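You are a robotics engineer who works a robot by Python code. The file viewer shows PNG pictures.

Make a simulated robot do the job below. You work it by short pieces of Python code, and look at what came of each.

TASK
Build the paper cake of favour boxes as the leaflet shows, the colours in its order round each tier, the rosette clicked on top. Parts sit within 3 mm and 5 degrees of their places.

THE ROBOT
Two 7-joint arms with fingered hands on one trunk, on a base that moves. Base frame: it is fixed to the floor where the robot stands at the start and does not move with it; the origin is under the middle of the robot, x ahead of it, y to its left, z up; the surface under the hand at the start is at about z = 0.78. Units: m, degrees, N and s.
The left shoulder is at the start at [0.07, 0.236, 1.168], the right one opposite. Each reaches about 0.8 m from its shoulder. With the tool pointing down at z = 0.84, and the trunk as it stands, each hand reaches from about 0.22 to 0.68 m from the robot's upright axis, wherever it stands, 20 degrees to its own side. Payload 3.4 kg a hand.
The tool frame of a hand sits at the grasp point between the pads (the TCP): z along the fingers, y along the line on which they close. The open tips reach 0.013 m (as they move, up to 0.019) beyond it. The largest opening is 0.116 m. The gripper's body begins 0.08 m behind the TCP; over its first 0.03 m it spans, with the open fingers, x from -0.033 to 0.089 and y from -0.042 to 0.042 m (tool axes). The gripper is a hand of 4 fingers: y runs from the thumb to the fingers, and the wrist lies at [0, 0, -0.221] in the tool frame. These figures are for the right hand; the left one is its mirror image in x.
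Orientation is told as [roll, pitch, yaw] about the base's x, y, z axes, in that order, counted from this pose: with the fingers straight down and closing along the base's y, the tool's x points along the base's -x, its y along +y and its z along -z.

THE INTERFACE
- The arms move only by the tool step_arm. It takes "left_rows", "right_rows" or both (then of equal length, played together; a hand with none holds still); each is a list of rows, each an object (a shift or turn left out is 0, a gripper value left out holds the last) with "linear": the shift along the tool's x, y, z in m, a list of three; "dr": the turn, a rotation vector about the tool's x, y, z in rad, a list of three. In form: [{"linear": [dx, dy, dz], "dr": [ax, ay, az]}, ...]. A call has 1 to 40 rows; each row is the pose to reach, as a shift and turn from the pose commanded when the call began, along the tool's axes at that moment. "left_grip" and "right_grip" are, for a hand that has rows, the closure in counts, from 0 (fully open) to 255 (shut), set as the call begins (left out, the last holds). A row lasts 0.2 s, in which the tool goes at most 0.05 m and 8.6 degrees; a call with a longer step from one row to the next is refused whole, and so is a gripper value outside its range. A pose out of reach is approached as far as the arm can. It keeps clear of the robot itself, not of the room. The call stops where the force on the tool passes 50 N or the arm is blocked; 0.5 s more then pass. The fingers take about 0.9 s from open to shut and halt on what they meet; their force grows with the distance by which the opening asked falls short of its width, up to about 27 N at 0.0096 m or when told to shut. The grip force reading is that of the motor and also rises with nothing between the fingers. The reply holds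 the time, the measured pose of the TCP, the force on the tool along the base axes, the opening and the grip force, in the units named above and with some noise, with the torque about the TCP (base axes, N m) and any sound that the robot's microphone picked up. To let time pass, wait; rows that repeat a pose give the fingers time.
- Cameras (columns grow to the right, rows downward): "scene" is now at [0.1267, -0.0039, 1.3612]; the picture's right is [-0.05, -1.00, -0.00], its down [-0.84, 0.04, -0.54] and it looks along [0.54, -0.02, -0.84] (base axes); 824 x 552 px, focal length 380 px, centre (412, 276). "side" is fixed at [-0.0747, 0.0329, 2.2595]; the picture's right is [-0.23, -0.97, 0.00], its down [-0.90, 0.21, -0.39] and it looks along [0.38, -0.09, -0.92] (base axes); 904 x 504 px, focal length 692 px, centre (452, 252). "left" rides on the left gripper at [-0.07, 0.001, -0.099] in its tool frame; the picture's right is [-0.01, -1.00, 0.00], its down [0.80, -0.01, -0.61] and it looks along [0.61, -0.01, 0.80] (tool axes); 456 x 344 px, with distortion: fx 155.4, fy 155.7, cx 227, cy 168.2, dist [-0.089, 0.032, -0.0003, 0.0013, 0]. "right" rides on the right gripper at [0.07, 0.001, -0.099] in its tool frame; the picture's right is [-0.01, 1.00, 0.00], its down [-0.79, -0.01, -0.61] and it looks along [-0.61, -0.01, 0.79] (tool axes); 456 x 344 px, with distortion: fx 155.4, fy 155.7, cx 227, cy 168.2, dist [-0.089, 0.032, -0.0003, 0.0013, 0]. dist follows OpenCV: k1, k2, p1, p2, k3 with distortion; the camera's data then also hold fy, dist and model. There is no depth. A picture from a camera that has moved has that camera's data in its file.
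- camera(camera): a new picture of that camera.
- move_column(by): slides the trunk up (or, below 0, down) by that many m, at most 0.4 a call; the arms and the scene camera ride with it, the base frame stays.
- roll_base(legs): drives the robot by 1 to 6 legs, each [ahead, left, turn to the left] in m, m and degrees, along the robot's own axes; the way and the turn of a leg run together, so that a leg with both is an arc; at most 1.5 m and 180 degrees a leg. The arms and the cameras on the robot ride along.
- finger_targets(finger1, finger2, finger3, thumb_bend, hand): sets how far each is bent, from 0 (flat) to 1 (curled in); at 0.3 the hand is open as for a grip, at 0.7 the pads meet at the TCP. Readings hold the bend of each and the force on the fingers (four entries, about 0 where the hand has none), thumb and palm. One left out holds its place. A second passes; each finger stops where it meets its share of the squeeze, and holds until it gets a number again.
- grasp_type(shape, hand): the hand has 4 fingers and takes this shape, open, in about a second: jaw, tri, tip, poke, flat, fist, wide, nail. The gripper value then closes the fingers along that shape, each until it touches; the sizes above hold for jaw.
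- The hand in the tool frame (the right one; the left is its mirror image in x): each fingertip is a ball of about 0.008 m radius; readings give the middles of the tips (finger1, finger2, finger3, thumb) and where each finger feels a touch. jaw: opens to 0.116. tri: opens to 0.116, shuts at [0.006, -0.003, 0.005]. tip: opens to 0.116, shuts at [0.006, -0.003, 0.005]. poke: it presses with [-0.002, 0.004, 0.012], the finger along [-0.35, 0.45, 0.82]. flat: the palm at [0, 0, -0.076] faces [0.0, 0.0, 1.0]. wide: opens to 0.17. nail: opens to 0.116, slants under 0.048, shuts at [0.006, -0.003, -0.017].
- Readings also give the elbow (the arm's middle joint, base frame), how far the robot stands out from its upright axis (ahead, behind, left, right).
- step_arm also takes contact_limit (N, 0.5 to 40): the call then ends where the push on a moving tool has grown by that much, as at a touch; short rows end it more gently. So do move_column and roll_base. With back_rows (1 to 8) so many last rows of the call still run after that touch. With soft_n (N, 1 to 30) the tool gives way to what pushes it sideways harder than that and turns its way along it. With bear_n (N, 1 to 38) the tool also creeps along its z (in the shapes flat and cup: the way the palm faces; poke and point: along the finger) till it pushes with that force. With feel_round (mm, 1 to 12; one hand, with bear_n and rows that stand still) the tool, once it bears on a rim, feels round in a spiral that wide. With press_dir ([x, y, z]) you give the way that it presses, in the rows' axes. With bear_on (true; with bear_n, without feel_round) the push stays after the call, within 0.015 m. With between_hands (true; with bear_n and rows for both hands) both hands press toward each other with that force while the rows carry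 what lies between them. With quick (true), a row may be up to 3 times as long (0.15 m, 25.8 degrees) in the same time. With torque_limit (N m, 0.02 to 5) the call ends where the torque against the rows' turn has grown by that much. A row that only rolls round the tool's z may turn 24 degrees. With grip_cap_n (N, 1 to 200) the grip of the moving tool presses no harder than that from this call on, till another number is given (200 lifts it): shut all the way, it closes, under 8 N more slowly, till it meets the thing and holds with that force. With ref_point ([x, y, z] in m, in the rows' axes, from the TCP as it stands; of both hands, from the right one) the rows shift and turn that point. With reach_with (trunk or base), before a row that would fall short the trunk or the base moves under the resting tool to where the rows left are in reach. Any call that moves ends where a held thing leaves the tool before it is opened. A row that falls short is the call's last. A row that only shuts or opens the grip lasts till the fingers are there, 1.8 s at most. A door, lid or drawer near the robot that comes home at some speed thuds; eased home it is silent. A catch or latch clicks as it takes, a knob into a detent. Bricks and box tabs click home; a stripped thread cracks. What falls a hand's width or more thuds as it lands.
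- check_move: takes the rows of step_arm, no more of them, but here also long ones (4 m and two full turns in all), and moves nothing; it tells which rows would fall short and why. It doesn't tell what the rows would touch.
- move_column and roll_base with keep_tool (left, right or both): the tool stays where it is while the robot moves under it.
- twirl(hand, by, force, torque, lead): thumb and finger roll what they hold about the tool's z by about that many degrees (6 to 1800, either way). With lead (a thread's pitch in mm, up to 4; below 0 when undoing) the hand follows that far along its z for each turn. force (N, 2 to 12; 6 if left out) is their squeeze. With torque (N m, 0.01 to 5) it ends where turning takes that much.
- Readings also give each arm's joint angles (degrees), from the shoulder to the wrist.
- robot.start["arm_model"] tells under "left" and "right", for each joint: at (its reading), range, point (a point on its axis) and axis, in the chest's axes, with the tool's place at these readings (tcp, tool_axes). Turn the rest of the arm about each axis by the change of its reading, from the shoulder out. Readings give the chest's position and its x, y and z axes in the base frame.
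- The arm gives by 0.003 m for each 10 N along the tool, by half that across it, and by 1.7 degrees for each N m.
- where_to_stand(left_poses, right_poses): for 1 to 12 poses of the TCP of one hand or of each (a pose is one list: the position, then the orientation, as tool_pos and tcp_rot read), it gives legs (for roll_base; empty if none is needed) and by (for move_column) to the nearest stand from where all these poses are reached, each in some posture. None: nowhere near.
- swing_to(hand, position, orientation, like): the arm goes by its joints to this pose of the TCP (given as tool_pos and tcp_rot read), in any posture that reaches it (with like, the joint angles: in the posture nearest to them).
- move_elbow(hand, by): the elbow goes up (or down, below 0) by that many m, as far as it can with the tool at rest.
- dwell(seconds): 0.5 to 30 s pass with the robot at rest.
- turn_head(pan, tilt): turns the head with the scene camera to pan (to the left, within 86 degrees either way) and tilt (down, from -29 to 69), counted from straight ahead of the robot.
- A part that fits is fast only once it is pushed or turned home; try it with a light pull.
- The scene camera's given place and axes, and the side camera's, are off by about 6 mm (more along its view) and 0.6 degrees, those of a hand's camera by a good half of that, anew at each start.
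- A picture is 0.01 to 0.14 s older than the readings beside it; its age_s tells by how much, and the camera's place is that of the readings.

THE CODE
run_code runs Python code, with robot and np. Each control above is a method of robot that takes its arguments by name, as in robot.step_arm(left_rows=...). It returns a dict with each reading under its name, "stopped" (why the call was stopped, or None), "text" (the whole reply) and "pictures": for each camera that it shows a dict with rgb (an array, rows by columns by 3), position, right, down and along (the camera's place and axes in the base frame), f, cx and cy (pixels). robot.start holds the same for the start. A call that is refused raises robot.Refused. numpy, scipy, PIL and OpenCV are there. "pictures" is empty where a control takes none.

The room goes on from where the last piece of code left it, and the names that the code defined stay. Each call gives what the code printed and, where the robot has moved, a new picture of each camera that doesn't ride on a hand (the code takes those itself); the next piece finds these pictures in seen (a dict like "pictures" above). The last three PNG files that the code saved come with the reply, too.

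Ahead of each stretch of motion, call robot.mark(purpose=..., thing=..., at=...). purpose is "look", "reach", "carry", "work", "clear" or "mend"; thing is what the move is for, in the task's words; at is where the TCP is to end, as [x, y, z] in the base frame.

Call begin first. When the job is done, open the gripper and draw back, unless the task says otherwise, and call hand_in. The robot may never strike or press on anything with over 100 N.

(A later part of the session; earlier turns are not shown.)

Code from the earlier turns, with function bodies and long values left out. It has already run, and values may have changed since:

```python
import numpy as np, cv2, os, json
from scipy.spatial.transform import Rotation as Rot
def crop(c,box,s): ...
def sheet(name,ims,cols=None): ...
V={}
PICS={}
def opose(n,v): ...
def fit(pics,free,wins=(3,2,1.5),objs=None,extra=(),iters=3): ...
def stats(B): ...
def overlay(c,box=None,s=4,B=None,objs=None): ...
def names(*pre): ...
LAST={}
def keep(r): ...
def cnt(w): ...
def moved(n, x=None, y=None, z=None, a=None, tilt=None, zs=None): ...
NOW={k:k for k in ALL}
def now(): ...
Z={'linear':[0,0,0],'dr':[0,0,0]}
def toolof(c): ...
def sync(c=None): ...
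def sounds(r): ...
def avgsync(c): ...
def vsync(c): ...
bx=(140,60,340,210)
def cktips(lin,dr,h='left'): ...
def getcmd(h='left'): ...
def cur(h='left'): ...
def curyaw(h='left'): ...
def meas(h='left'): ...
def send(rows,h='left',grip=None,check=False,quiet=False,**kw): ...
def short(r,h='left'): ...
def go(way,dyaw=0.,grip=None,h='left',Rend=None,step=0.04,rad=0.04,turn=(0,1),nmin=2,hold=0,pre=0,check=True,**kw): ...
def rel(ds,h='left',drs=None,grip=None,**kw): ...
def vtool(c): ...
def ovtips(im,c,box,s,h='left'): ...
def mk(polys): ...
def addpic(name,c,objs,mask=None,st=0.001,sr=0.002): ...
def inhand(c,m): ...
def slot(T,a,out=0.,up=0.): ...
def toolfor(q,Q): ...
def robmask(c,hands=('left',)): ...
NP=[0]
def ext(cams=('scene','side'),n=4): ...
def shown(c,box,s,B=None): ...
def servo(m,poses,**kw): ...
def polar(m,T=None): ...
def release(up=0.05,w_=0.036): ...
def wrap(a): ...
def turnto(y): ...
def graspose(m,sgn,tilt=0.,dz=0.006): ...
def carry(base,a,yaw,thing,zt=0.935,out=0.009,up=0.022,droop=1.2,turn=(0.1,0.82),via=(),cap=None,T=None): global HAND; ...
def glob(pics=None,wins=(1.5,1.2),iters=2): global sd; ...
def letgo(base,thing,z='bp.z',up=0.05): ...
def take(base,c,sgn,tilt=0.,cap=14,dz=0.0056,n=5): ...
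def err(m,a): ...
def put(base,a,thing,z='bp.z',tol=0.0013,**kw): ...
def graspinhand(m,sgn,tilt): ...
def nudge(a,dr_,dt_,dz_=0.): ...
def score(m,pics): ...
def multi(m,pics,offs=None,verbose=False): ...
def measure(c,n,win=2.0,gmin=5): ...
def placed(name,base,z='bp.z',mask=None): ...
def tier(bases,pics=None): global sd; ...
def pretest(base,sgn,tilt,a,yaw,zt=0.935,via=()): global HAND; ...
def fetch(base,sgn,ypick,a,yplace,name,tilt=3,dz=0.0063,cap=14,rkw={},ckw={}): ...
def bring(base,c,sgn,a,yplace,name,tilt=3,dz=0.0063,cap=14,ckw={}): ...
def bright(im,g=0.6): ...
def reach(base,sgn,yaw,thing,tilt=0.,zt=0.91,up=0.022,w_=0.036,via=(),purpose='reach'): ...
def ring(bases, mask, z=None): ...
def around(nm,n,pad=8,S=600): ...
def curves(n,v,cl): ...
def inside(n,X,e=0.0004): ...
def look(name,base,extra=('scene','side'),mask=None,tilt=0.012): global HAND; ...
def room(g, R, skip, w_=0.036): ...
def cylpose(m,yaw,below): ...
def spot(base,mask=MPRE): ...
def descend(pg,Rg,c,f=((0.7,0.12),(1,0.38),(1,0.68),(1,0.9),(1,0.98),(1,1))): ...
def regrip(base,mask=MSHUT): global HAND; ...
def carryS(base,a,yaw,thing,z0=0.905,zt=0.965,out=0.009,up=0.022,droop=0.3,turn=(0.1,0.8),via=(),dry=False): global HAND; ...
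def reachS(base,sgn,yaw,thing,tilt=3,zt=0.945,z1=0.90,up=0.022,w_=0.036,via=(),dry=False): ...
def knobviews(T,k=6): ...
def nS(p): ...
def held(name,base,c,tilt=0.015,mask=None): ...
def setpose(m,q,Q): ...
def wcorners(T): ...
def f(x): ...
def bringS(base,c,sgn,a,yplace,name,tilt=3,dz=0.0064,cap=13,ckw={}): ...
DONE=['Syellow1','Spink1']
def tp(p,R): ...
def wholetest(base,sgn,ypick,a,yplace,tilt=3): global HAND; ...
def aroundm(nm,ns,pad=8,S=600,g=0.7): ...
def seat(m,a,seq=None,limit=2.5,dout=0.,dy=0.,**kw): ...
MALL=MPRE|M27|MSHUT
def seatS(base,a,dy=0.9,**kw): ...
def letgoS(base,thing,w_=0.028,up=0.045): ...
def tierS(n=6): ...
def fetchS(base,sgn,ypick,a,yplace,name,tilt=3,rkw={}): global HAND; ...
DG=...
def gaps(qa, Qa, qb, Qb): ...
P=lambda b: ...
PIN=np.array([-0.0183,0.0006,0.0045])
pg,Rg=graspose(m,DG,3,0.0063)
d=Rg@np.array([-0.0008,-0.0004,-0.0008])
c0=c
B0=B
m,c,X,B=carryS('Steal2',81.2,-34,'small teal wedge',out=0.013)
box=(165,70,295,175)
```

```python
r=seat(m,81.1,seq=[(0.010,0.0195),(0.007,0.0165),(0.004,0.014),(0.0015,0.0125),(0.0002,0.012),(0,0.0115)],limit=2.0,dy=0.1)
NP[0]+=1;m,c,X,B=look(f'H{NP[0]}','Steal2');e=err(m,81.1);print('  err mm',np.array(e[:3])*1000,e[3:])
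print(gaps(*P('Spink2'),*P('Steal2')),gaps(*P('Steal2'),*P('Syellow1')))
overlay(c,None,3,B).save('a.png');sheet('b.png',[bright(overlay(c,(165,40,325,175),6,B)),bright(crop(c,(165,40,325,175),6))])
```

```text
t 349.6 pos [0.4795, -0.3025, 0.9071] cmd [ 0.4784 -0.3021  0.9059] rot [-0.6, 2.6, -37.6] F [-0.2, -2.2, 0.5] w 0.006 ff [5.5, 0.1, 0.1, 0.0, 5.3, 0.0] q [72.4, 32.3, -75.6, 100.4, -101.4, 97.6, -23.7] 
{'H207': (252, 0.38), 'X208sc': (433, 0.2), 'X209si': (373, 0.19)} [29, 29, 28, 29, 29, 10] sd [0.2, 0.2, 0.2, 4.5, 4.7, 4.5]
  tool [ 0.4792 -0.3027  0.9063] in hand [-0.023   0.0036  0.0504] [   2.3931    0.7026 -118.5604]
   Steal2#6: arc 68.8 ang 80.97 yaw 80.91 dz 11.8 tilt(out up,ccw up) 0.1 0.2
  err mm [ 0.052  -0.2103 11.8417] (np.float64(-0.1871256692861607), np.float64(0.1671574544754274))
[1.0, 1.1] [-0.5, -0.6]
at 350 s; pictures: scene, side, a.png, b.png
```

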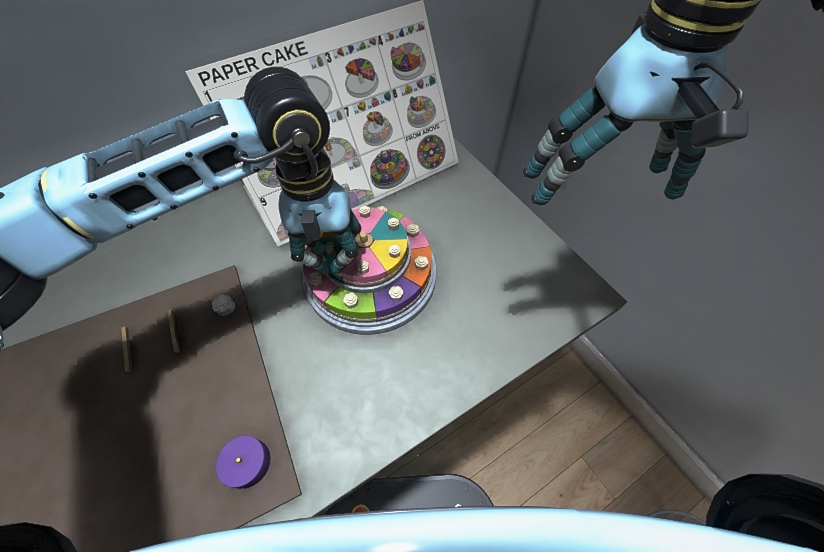

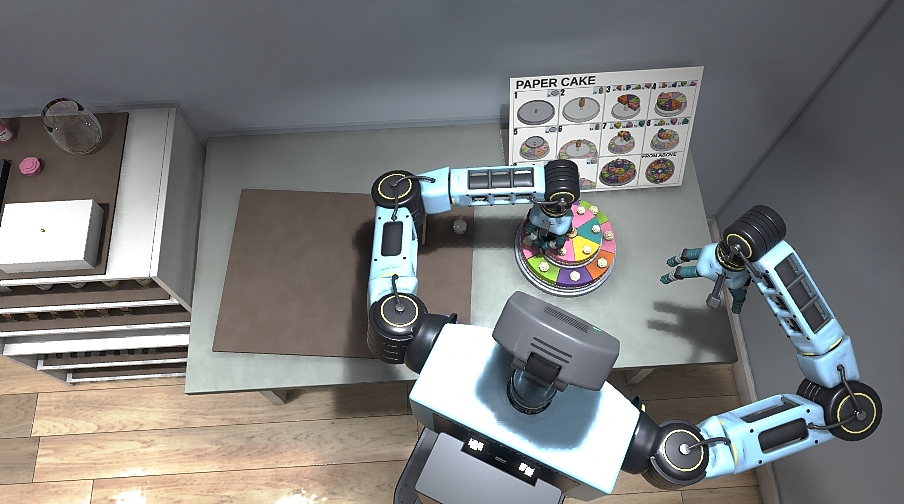

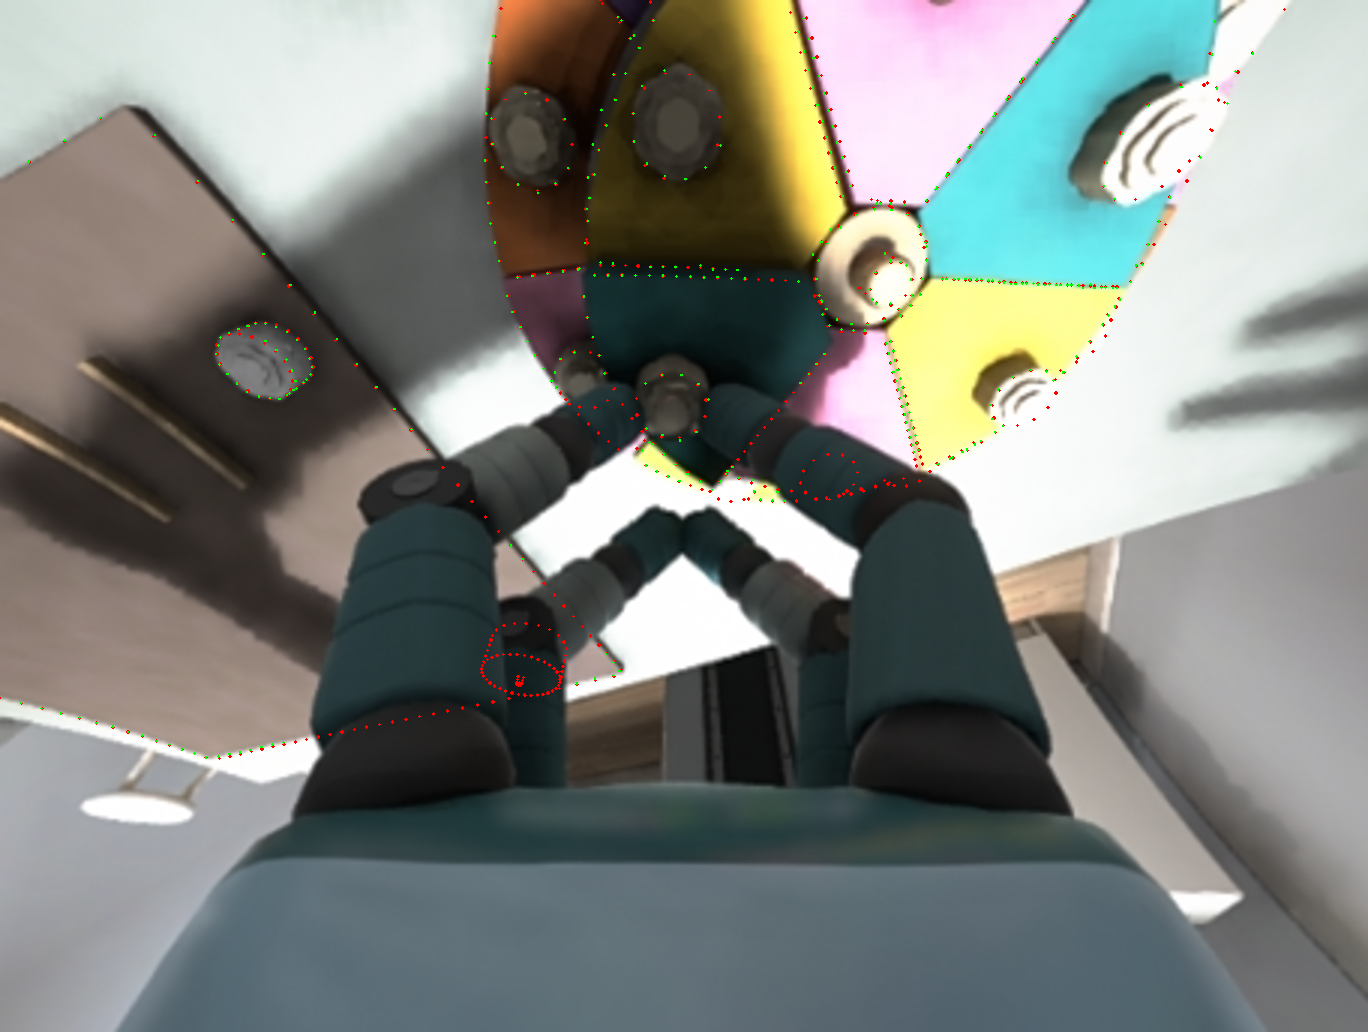

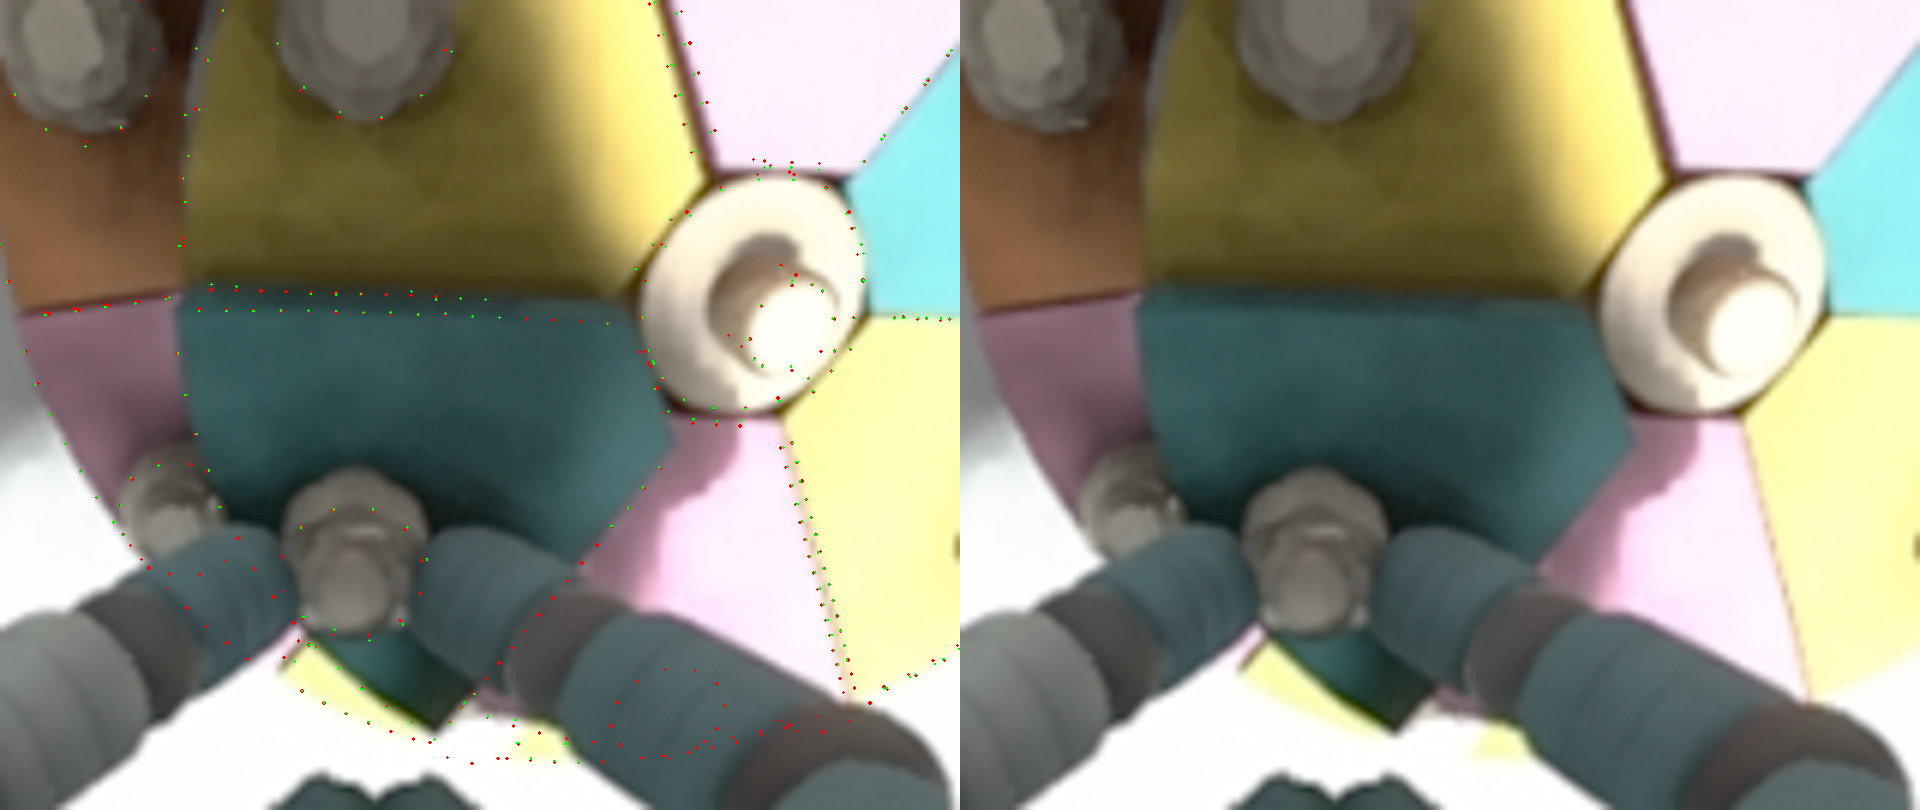

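```python
m,c,X,B=seatS('Steal2',81.0,dy=0.0,seq=[(-0.0002,0.0095),(-0.0002,0.007),(-0.0002,0.004),(-0.0002,0.0018),(-0.0002,0.0003),(-0.0002,-0.0006)])
```

```text
t 351.4 pos [0.4774, -0.3018, 0.8941] cmd [ 0.4783 -0.3023  0.8934] rot [-0.5, 2.5, -37.5] F [0.5, 1.0, 1.5] w 0.0061 ff [6.5, 0.1, 0.0, 0.1, 5.5, 0.0] q [71.2, 32.4, -76.5, 100.2, -102.7, 96.2, -23.9] 
{'H210': (243, 0.29), 'X211sc': (426, 0.2), 'X212si': (366, 0.2)} [28, 28, 28, 29, 35, 12] sd [0.2, 0.2, 0.2, 3.6, 4.7, 4.5]
  tool [ 0.4788 -0.3019  0.8936] in hand [-0.024   0.0037  0.05  ] [   2.4732    0.7248 -117.91  ]
   Steal2#7: arc 69.2 ang 80.50 yaw 80.37 dz -0.5 tilt(out up,ccw up) -0.0 0.0
  err mm [ 0.5031 -0.5029 -0.5487] (np.float64(-0.6273530983317812), np.float64(0.04255035047744248))
room [(0.026, np.float64(0.004)), (0.03, np.float64(0.004)), (0.036, np.float64(0.004))]
at 351 s; pictures: scene, side, a.png, b.png
```

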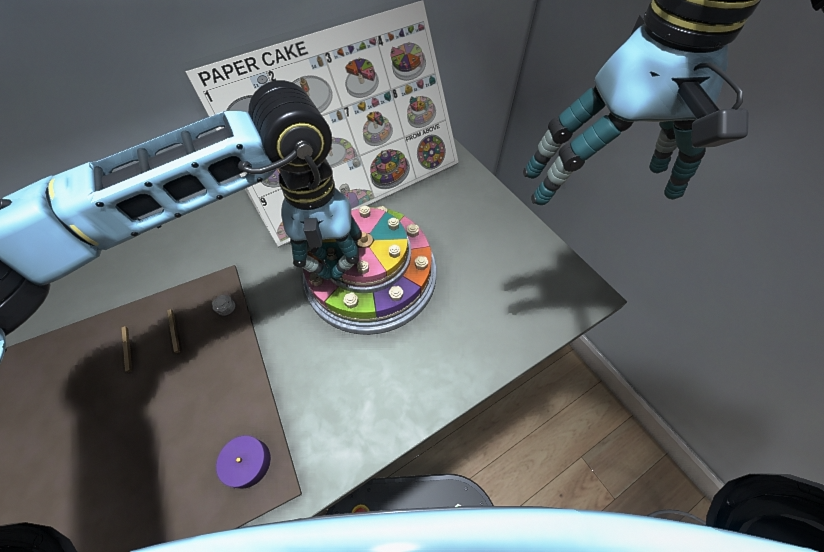

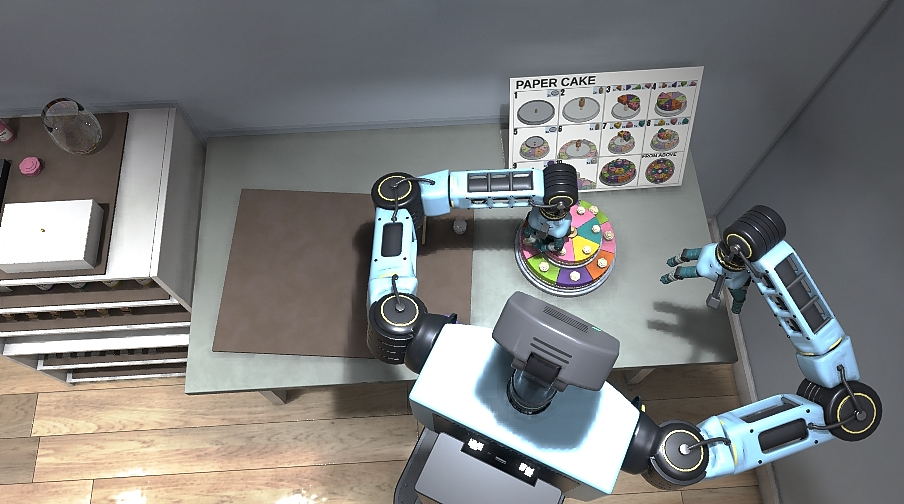

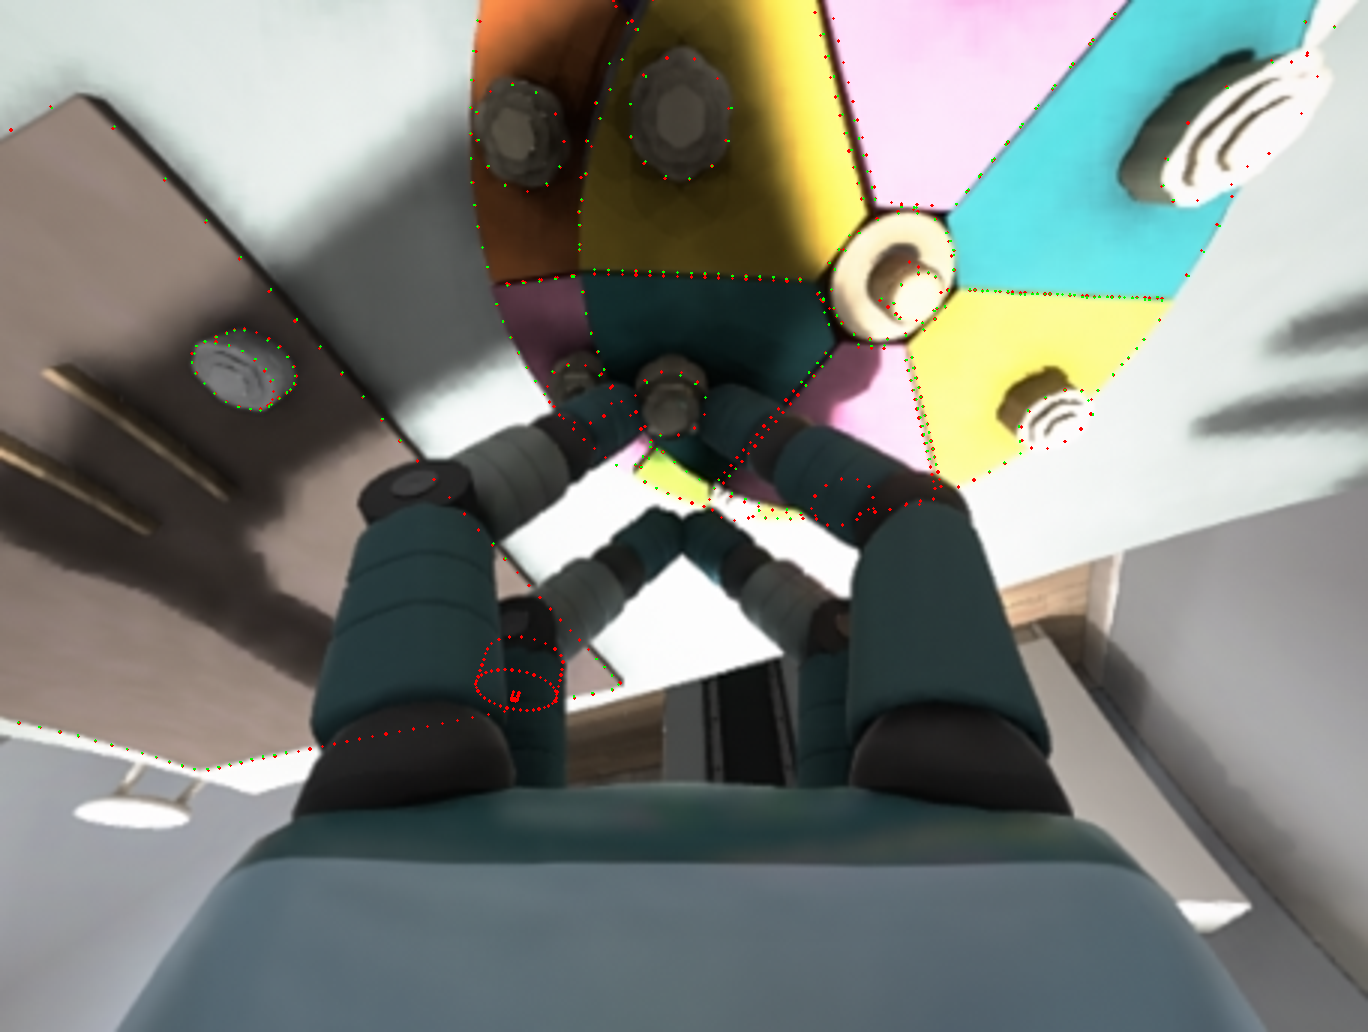

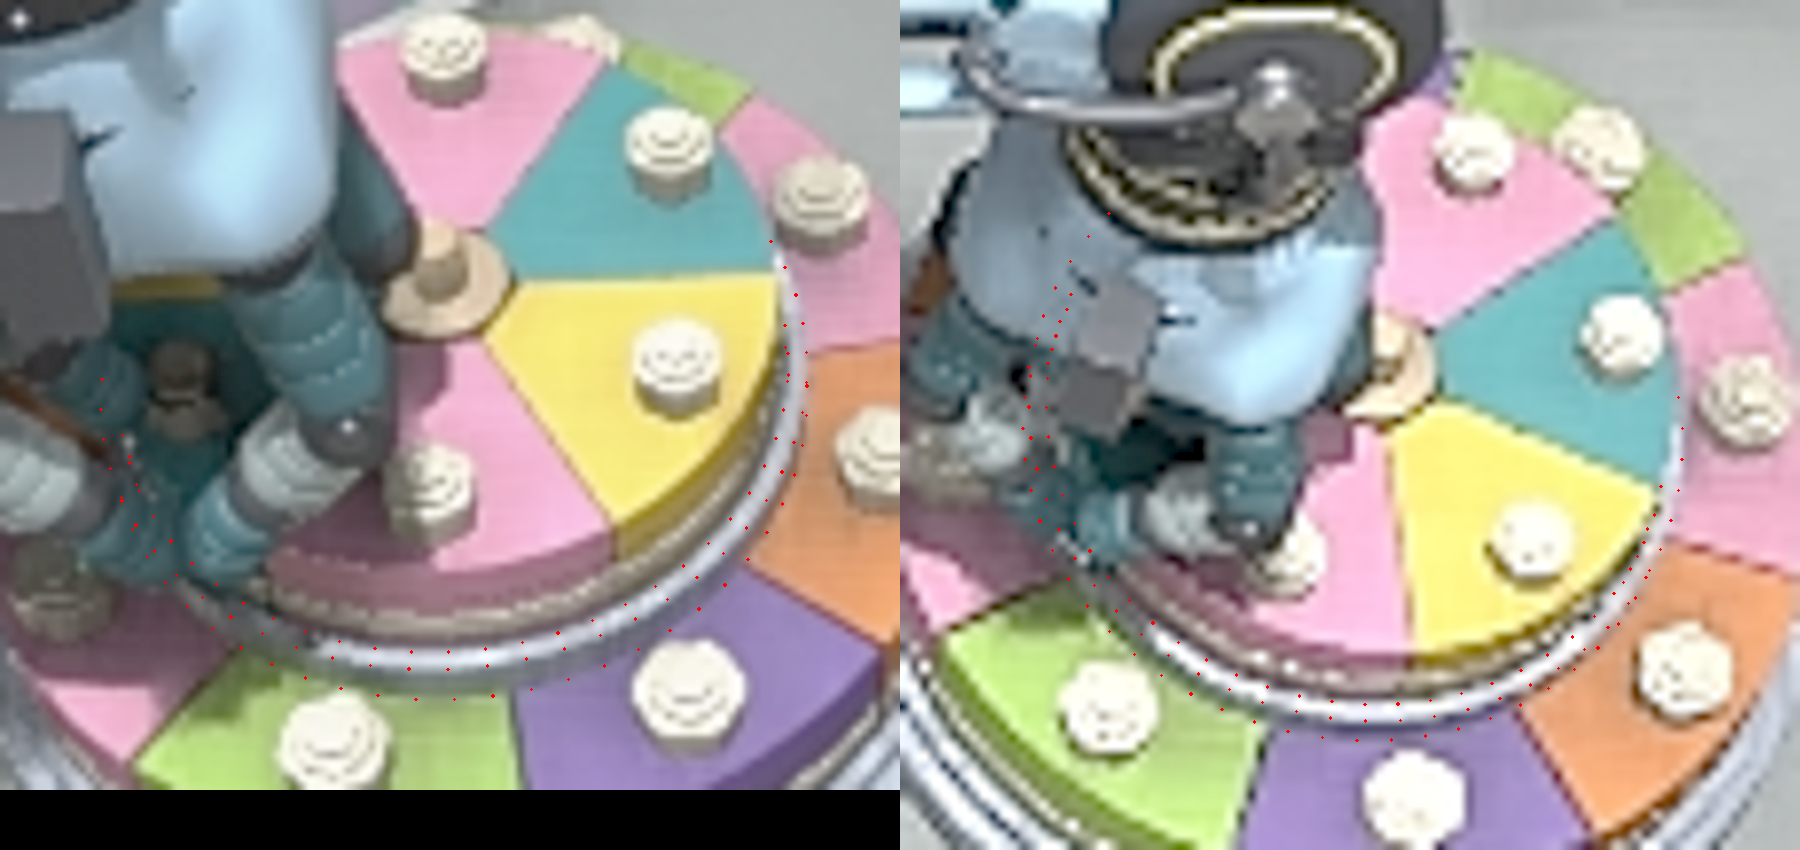

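```python
c,X,B=letgoS('Steal2','small teal wedge',w_=0.032)
```

```text
t 354.3 pos [0.4776, -0.302, 0.9381] cmd [ 0.4783 -0.3023  0.9384] rot [-0.5, 2.6, -37.6] F [-0.7, -0.8, -0.1] w 0.0313 ff [0.1, 0.1, 0.1, 0.1, 0.1, 0.0] q [75.2, 32.0, -73.5, 101.0, -98.4, 100.9, -22.7] 
   Syellow1#14: arc 68.0 ang 18.52 yaw 16.68 dz -0.1 tilt(out up,ccw up) 0.0 0.0
   Spink1#13: arc 67.9 ang -42.68 yaw -41.91 dz -0.1 tilt(out up,ccw up) 0.0 0.0
   Steal1#12: arc 66.7 ang -103.20 yaw -102.24 dz -0.1 tilt(out up,ccw up) 0.0 0.0
   Syellow2#10: arc 68.9 ang -163.01 yaw -162.46 dz -0.1 tilt(out up,ccw up) 0.0 0.0
   Spink2#8: arc 69.2 ang 136.69 yaw 136.91 dz -0.1 tilt(out up,ccw up) 0.0 0.0
   Steal2#9: arc 70.3 ang 76.46 yaw 76.44 dz -0.1 tilt(out up,ccw up) 0.0 0.0
{'H213': (338, 0.21), 'X214sc': (480, 0.2), 'X215si': (377, 0.2)}
at 354 s; pictures: scene, side, a.png
```

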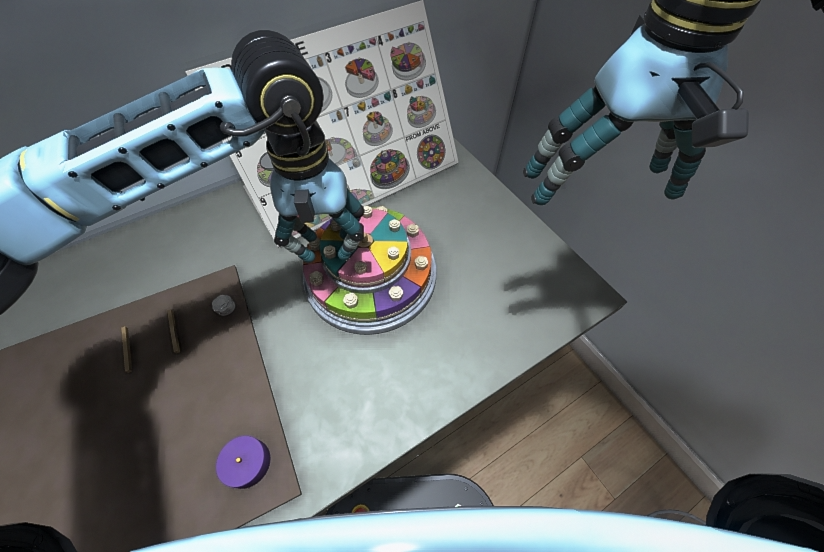

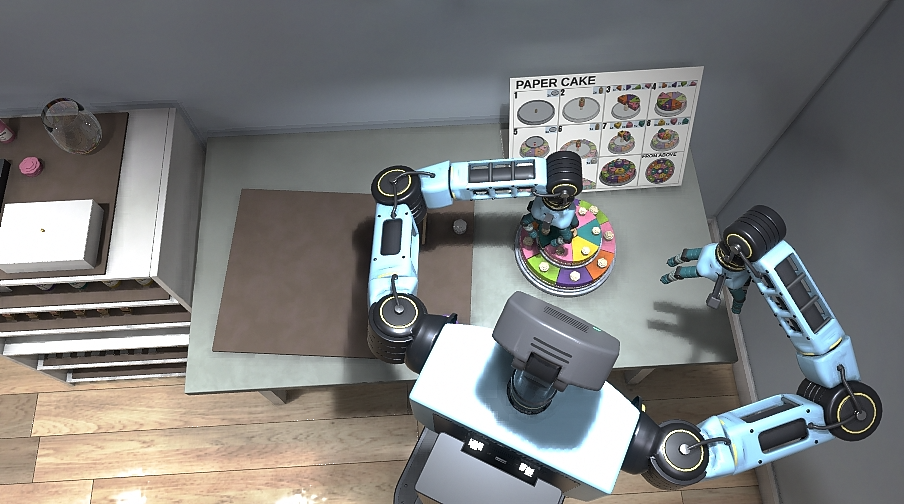

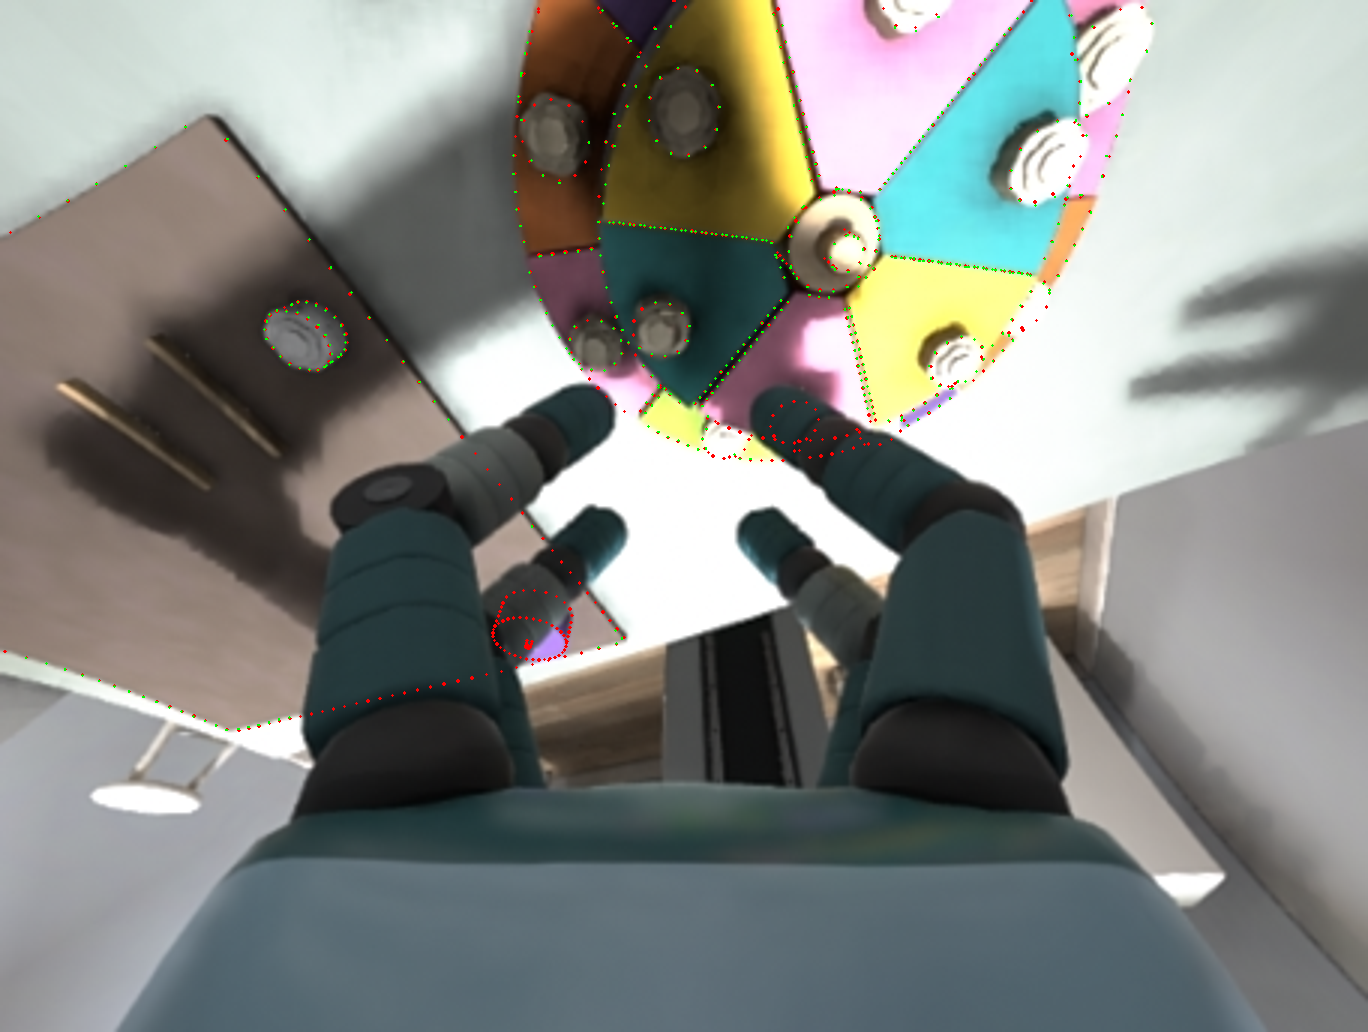

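```python
pics=[c['name']]+X;oth=[moved(NOW['sp']),moved(NOW['colN'])];LOW=['Borange1','Bpurple1','Bgreen1','Bpink1','Borange2','Bpurple2','Bgreen2','Bpink2']
lo=[moved(NOW[b]) for b in LOW]
for p in pics: PICS[p]['objs']=now()
ms=[NOW[b] for b in DONE]
sd,B=fit(pics,names(*ms,*oth,*pics),wins=(1.5,1.2),iters=2);print(stats(B))
print('sp',opose(oth[0],V)[0],'colN',opose(oth[1],V)[0])
for m in ms+lo: print(polar(m))
order=DONE+DONE[:1]
for a_,b_2 in zip(order,order[1:]): print(a_,b_2,gaps(*P(a_),*P(b_2)))
ns=ms+[NOW['sp']];sheet('b.png',[aroundm(X[0],ns,25,950),aroundm(X[1],ns,25,950)])
overlay(c,(150,0,400,170),7,B).save('a.png')
```

```text
{'H213': (338, 0.17), 'X214sc': (481, 0.19), 'X215si': (378, 0.17)}
sp [ 0.4884 -0.3673  0.8309] colN [ 0.4887 -0.3672  0.8431]
Syellow1#14: arc 68.2 ang 18.26 yaw 16.66 dz -0.1 tilt(out up,ccw up) 0.0 0.0
Spink1#13: arc 68.2 ang -42.64 yaw -41.91 dz -0.1 tilt(out up,ccw up) 0.0 0.0
Steal1#12: arc 66.9 ang -102.88 yaw -102.31 dz -0.1 tilt(out up,ccw up) 0.0 0.0
Syellow2#10: arc 68.6 ang -162.75 yaw -162.49 dz -0.1 tilt(out up,ccw up) 0.0 0.0
Spink2#8: arc 68.8 ang 136.65 yaw 136.99 dz -0.1 tilt(out up,ccw up) 0.0 0.0
Steal2#9: arc 70.2 ang 76.16 yaw 76.41 dz -0.1 tilt(out up,ccw up) 0.0 0.0
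Borange1#13: arc 106.1 ang 36.59 yaw 36.18 dz 0.0 tilt(out up,ccw up) 0.0 0.0
Bpurple1#12: arc 106.5 ang 172.07 yaw 171.48 dz 0.0 tilt(out up,ccw up) 0.0 0.0
Bgreen1#11: arc 106.4 ang 126.11 yaw 126.38 dz 0.0 tilt(out up,ccw up) 0.0 0.0
Bpink1#8: arc 107.1 ang 80.68 yaw 80.50 dz 0.0 tilt(out up,ccw up) 0.0 0.0
Borange2#16: arc 106.5 ang -143.40 yaw -142.46 dz 0.0 tilt(out up,ccw up) 0.0 0.0
Bpurple2#14: arc 106.2 ang -8.04 yaw -8.82 dz 0.0 tilt(out up,ccw up) 0.0 0.0
Bgreen2#13: arc 106.5 ang -54.53 yaw -54.28 dz 0.0 tilt(out up,ccw up) 0.0 0.0
Bpink2#12: arc 104.9 ang -98.90 yaw -98.26 dz 0.0 tilt(out up,ccw up) 0.0 0.0
Syellow1 Spink1 [0.8, 2.2]
Spink1 Steal1 [0.2, -0.1]
Steal1 Syellow2 [0.1, 0.0]
Syellow2 Spink2 [1.8, 1.4]
Spink2 Steal2 [2.6, 2.1]
Steal2 Syellow1 [-0.2, 0.1]
at 354 s; pictures: b.png, a.png
```

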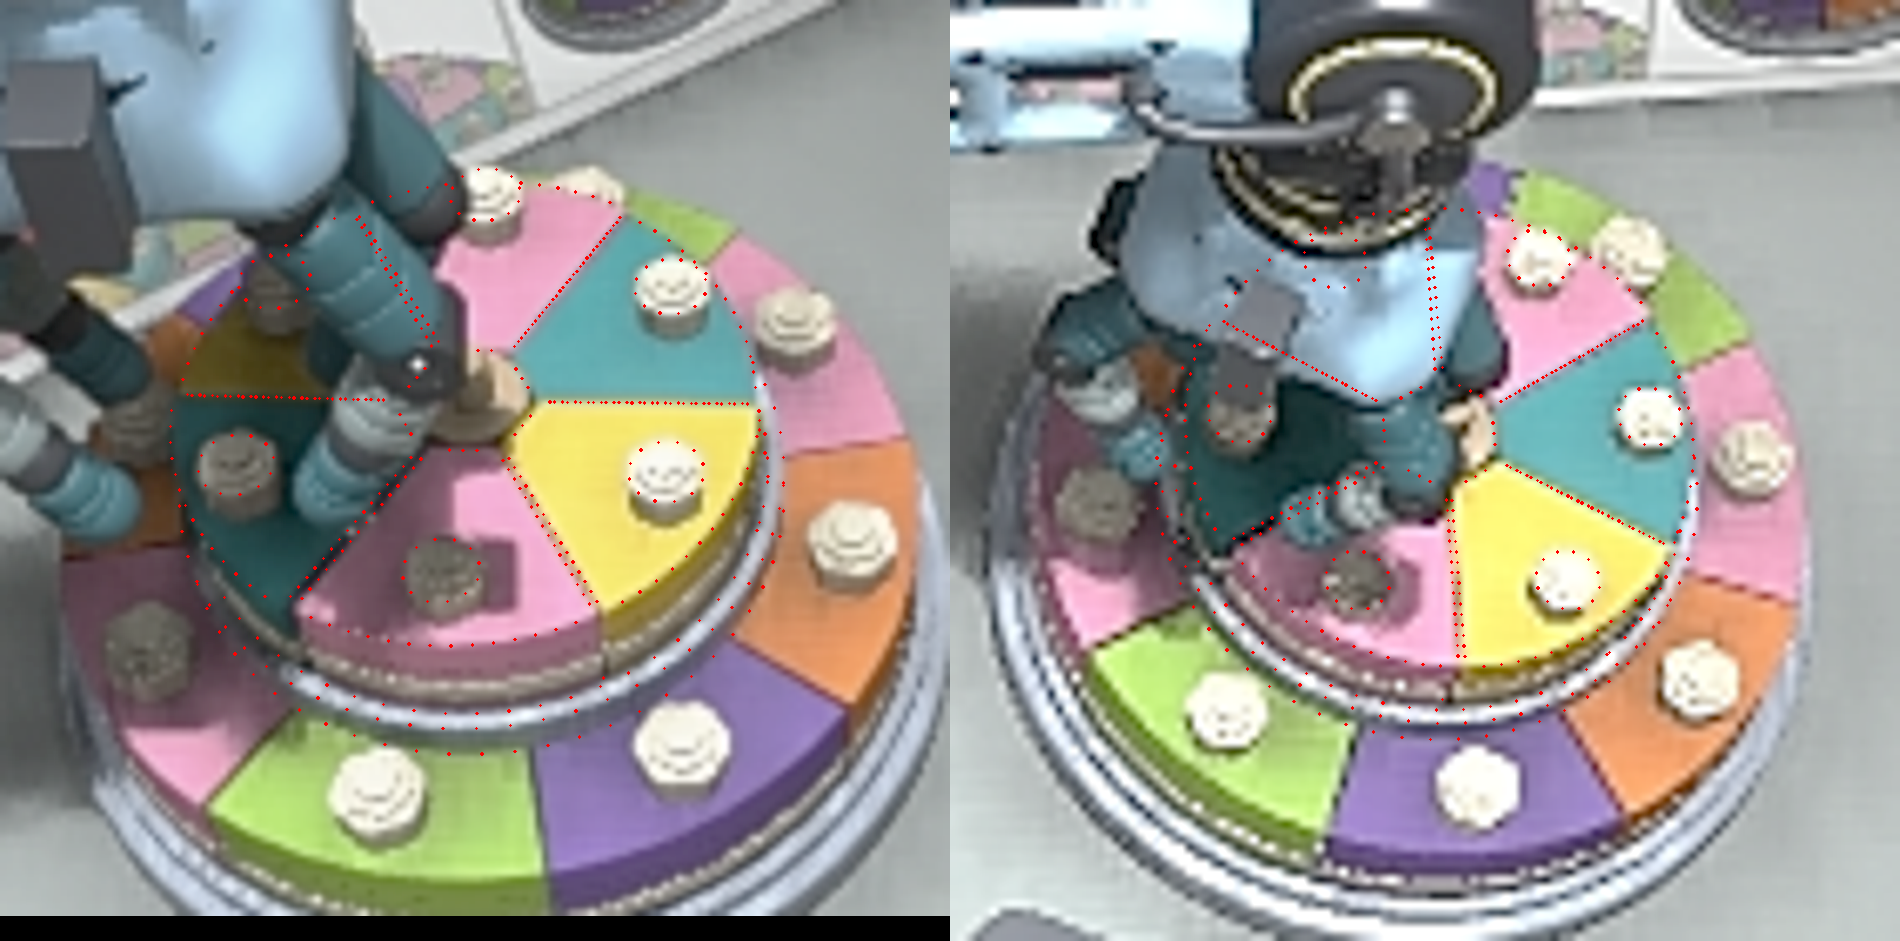

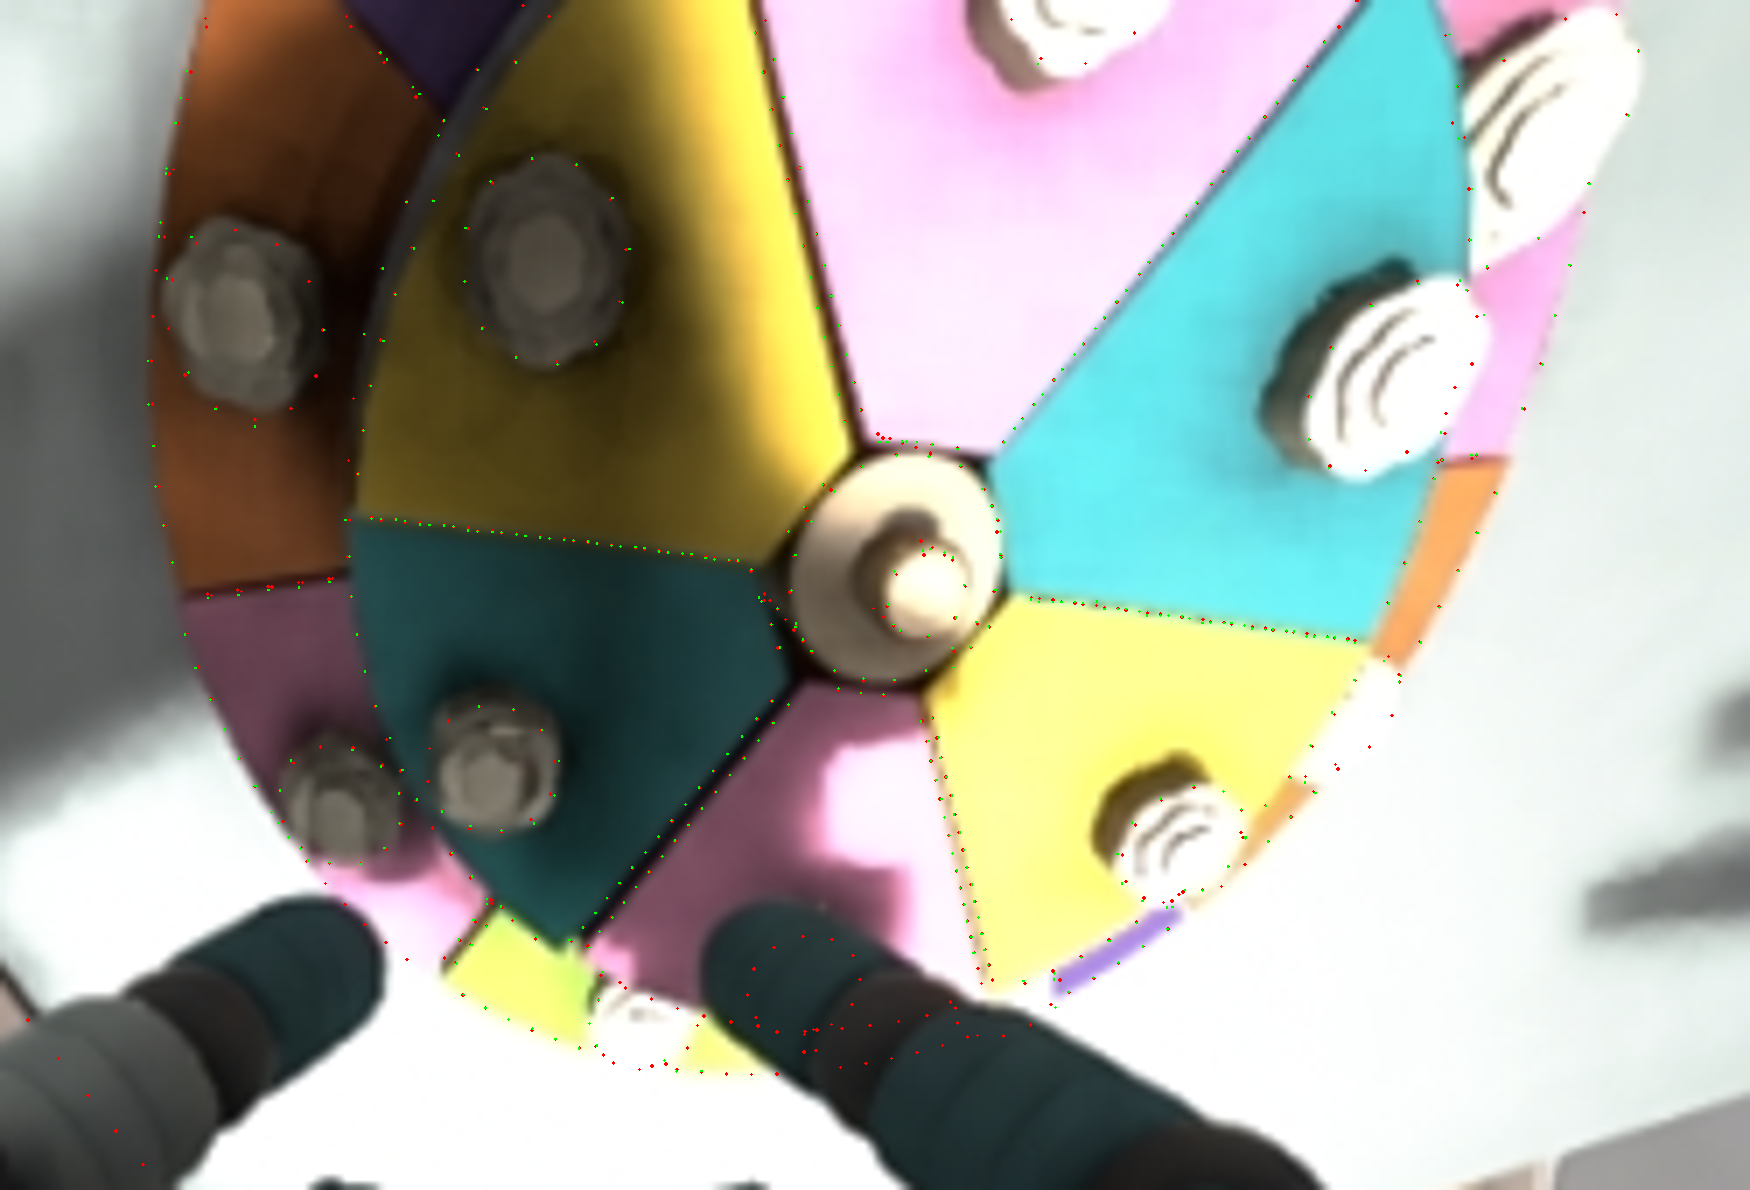

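```python
DG=-116/90;m=NOW['Steal2'];pg,Rg=graspose(m,DG,2.6,0.0069);print(room(pg+Rg@PIN,Rg,[m],0.031))
robot.mark(purpose='mend',thing='small teal wedge',at=[float(x) for x in pg])
r=descend(pg,Rg,c,f=((0.7,0.15),(1,0.42),(1,0.7),(1,0.9),(1,0.98),(1,1)))
m,c,B=spot('Steal2',MALL);pg,Rg=graspose(m,DG,2.6,0.0066);d=pg-vtool(c)[0];print('left over (tool axes)',Rg.T@d*1000,polar(m));cT=c
sheet('b.png',[bright(ovtips(overlay(c,bx,4,B),c,bx,4)),bright(crop(c,bx,4))])
```

```text
0.006
large correction [ 0.0091  0.0018 -0.0438] [ 0.0076 -0.0064 -0.0342]
Traceback (most recent call last):
  File "code122", line 4, in <module>
    r=descend(pg,Rg,c,f=((0.7,0.15),(1,0.42),(1,0.7),(1,0.9),(1,0.98),(1,1)))
  File "code72", line 5, in descend
    if np.hypot(d[0],d[1])>0.008 or np.linalg.norm(dr)>0.1: print('large correction',d,dr);raise RuntimeError('look first')
                                                                                           ^^^^^^^^^^^^^^^^^^^^^^^^^^^^^^^^
RuntimeError: look first
at 354 s; pictures: none, as the robot has not moved
```

```python
p,R=vtool(c);d=pg-p;dr=Rot.from_matrix(Rg@R.T).as_rotvec();f=((0.55,0.12),(0.95,0.38),(1,0.68),(1,0.9),(1,0.98),(1,1))
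r=rel([[d[0]*a,d[1]*a,d[2]*b] for a,b in f],drs=[dr*a for a,b in f])
m,c,B=spot('Steal2',MALL);pg,Rg=graspose(m,DG,2.6,0.0066);d=pg-vtool(c)[0];print('left over (tool axes)',Rg.T@d*1000,polar(m));cT=c
sheet('b.png',[bright(ovtips(overlay(c,bx,4,B),c,bx,4)),bright(crop(c,bx,4))])
```

```text
t 355.9 pos [0.4866, -0.3, 0.8941] cmd [ 0.4873 -0.3005  0.8946] rot [0.0, 2.8, -39.6] F [0.2, -0.4, 0.1] w 0.0313 ff [0.0, 0.1, 0.1, 0.0, 0.2, 0.0] q [71.7, 32.4, -76.7, 98.7, -102.4, 96.7, -27.3] 
{'H216': (261, 0.25)} points on it 46 moved by [-0.2, -0.2, 4.2] tool-cmd [-0.0479 -0.3556 -0.6552]
left over (tool axes) [-0.3769 -0.2036 -0.3   ] Steal2#10: arc 70.1 ang 76.30 yaw 76.64 dz -0.1 tilt(out up,ccw up) 0.0 0.0
at 356 s; pictures: scene, side, b.png
```

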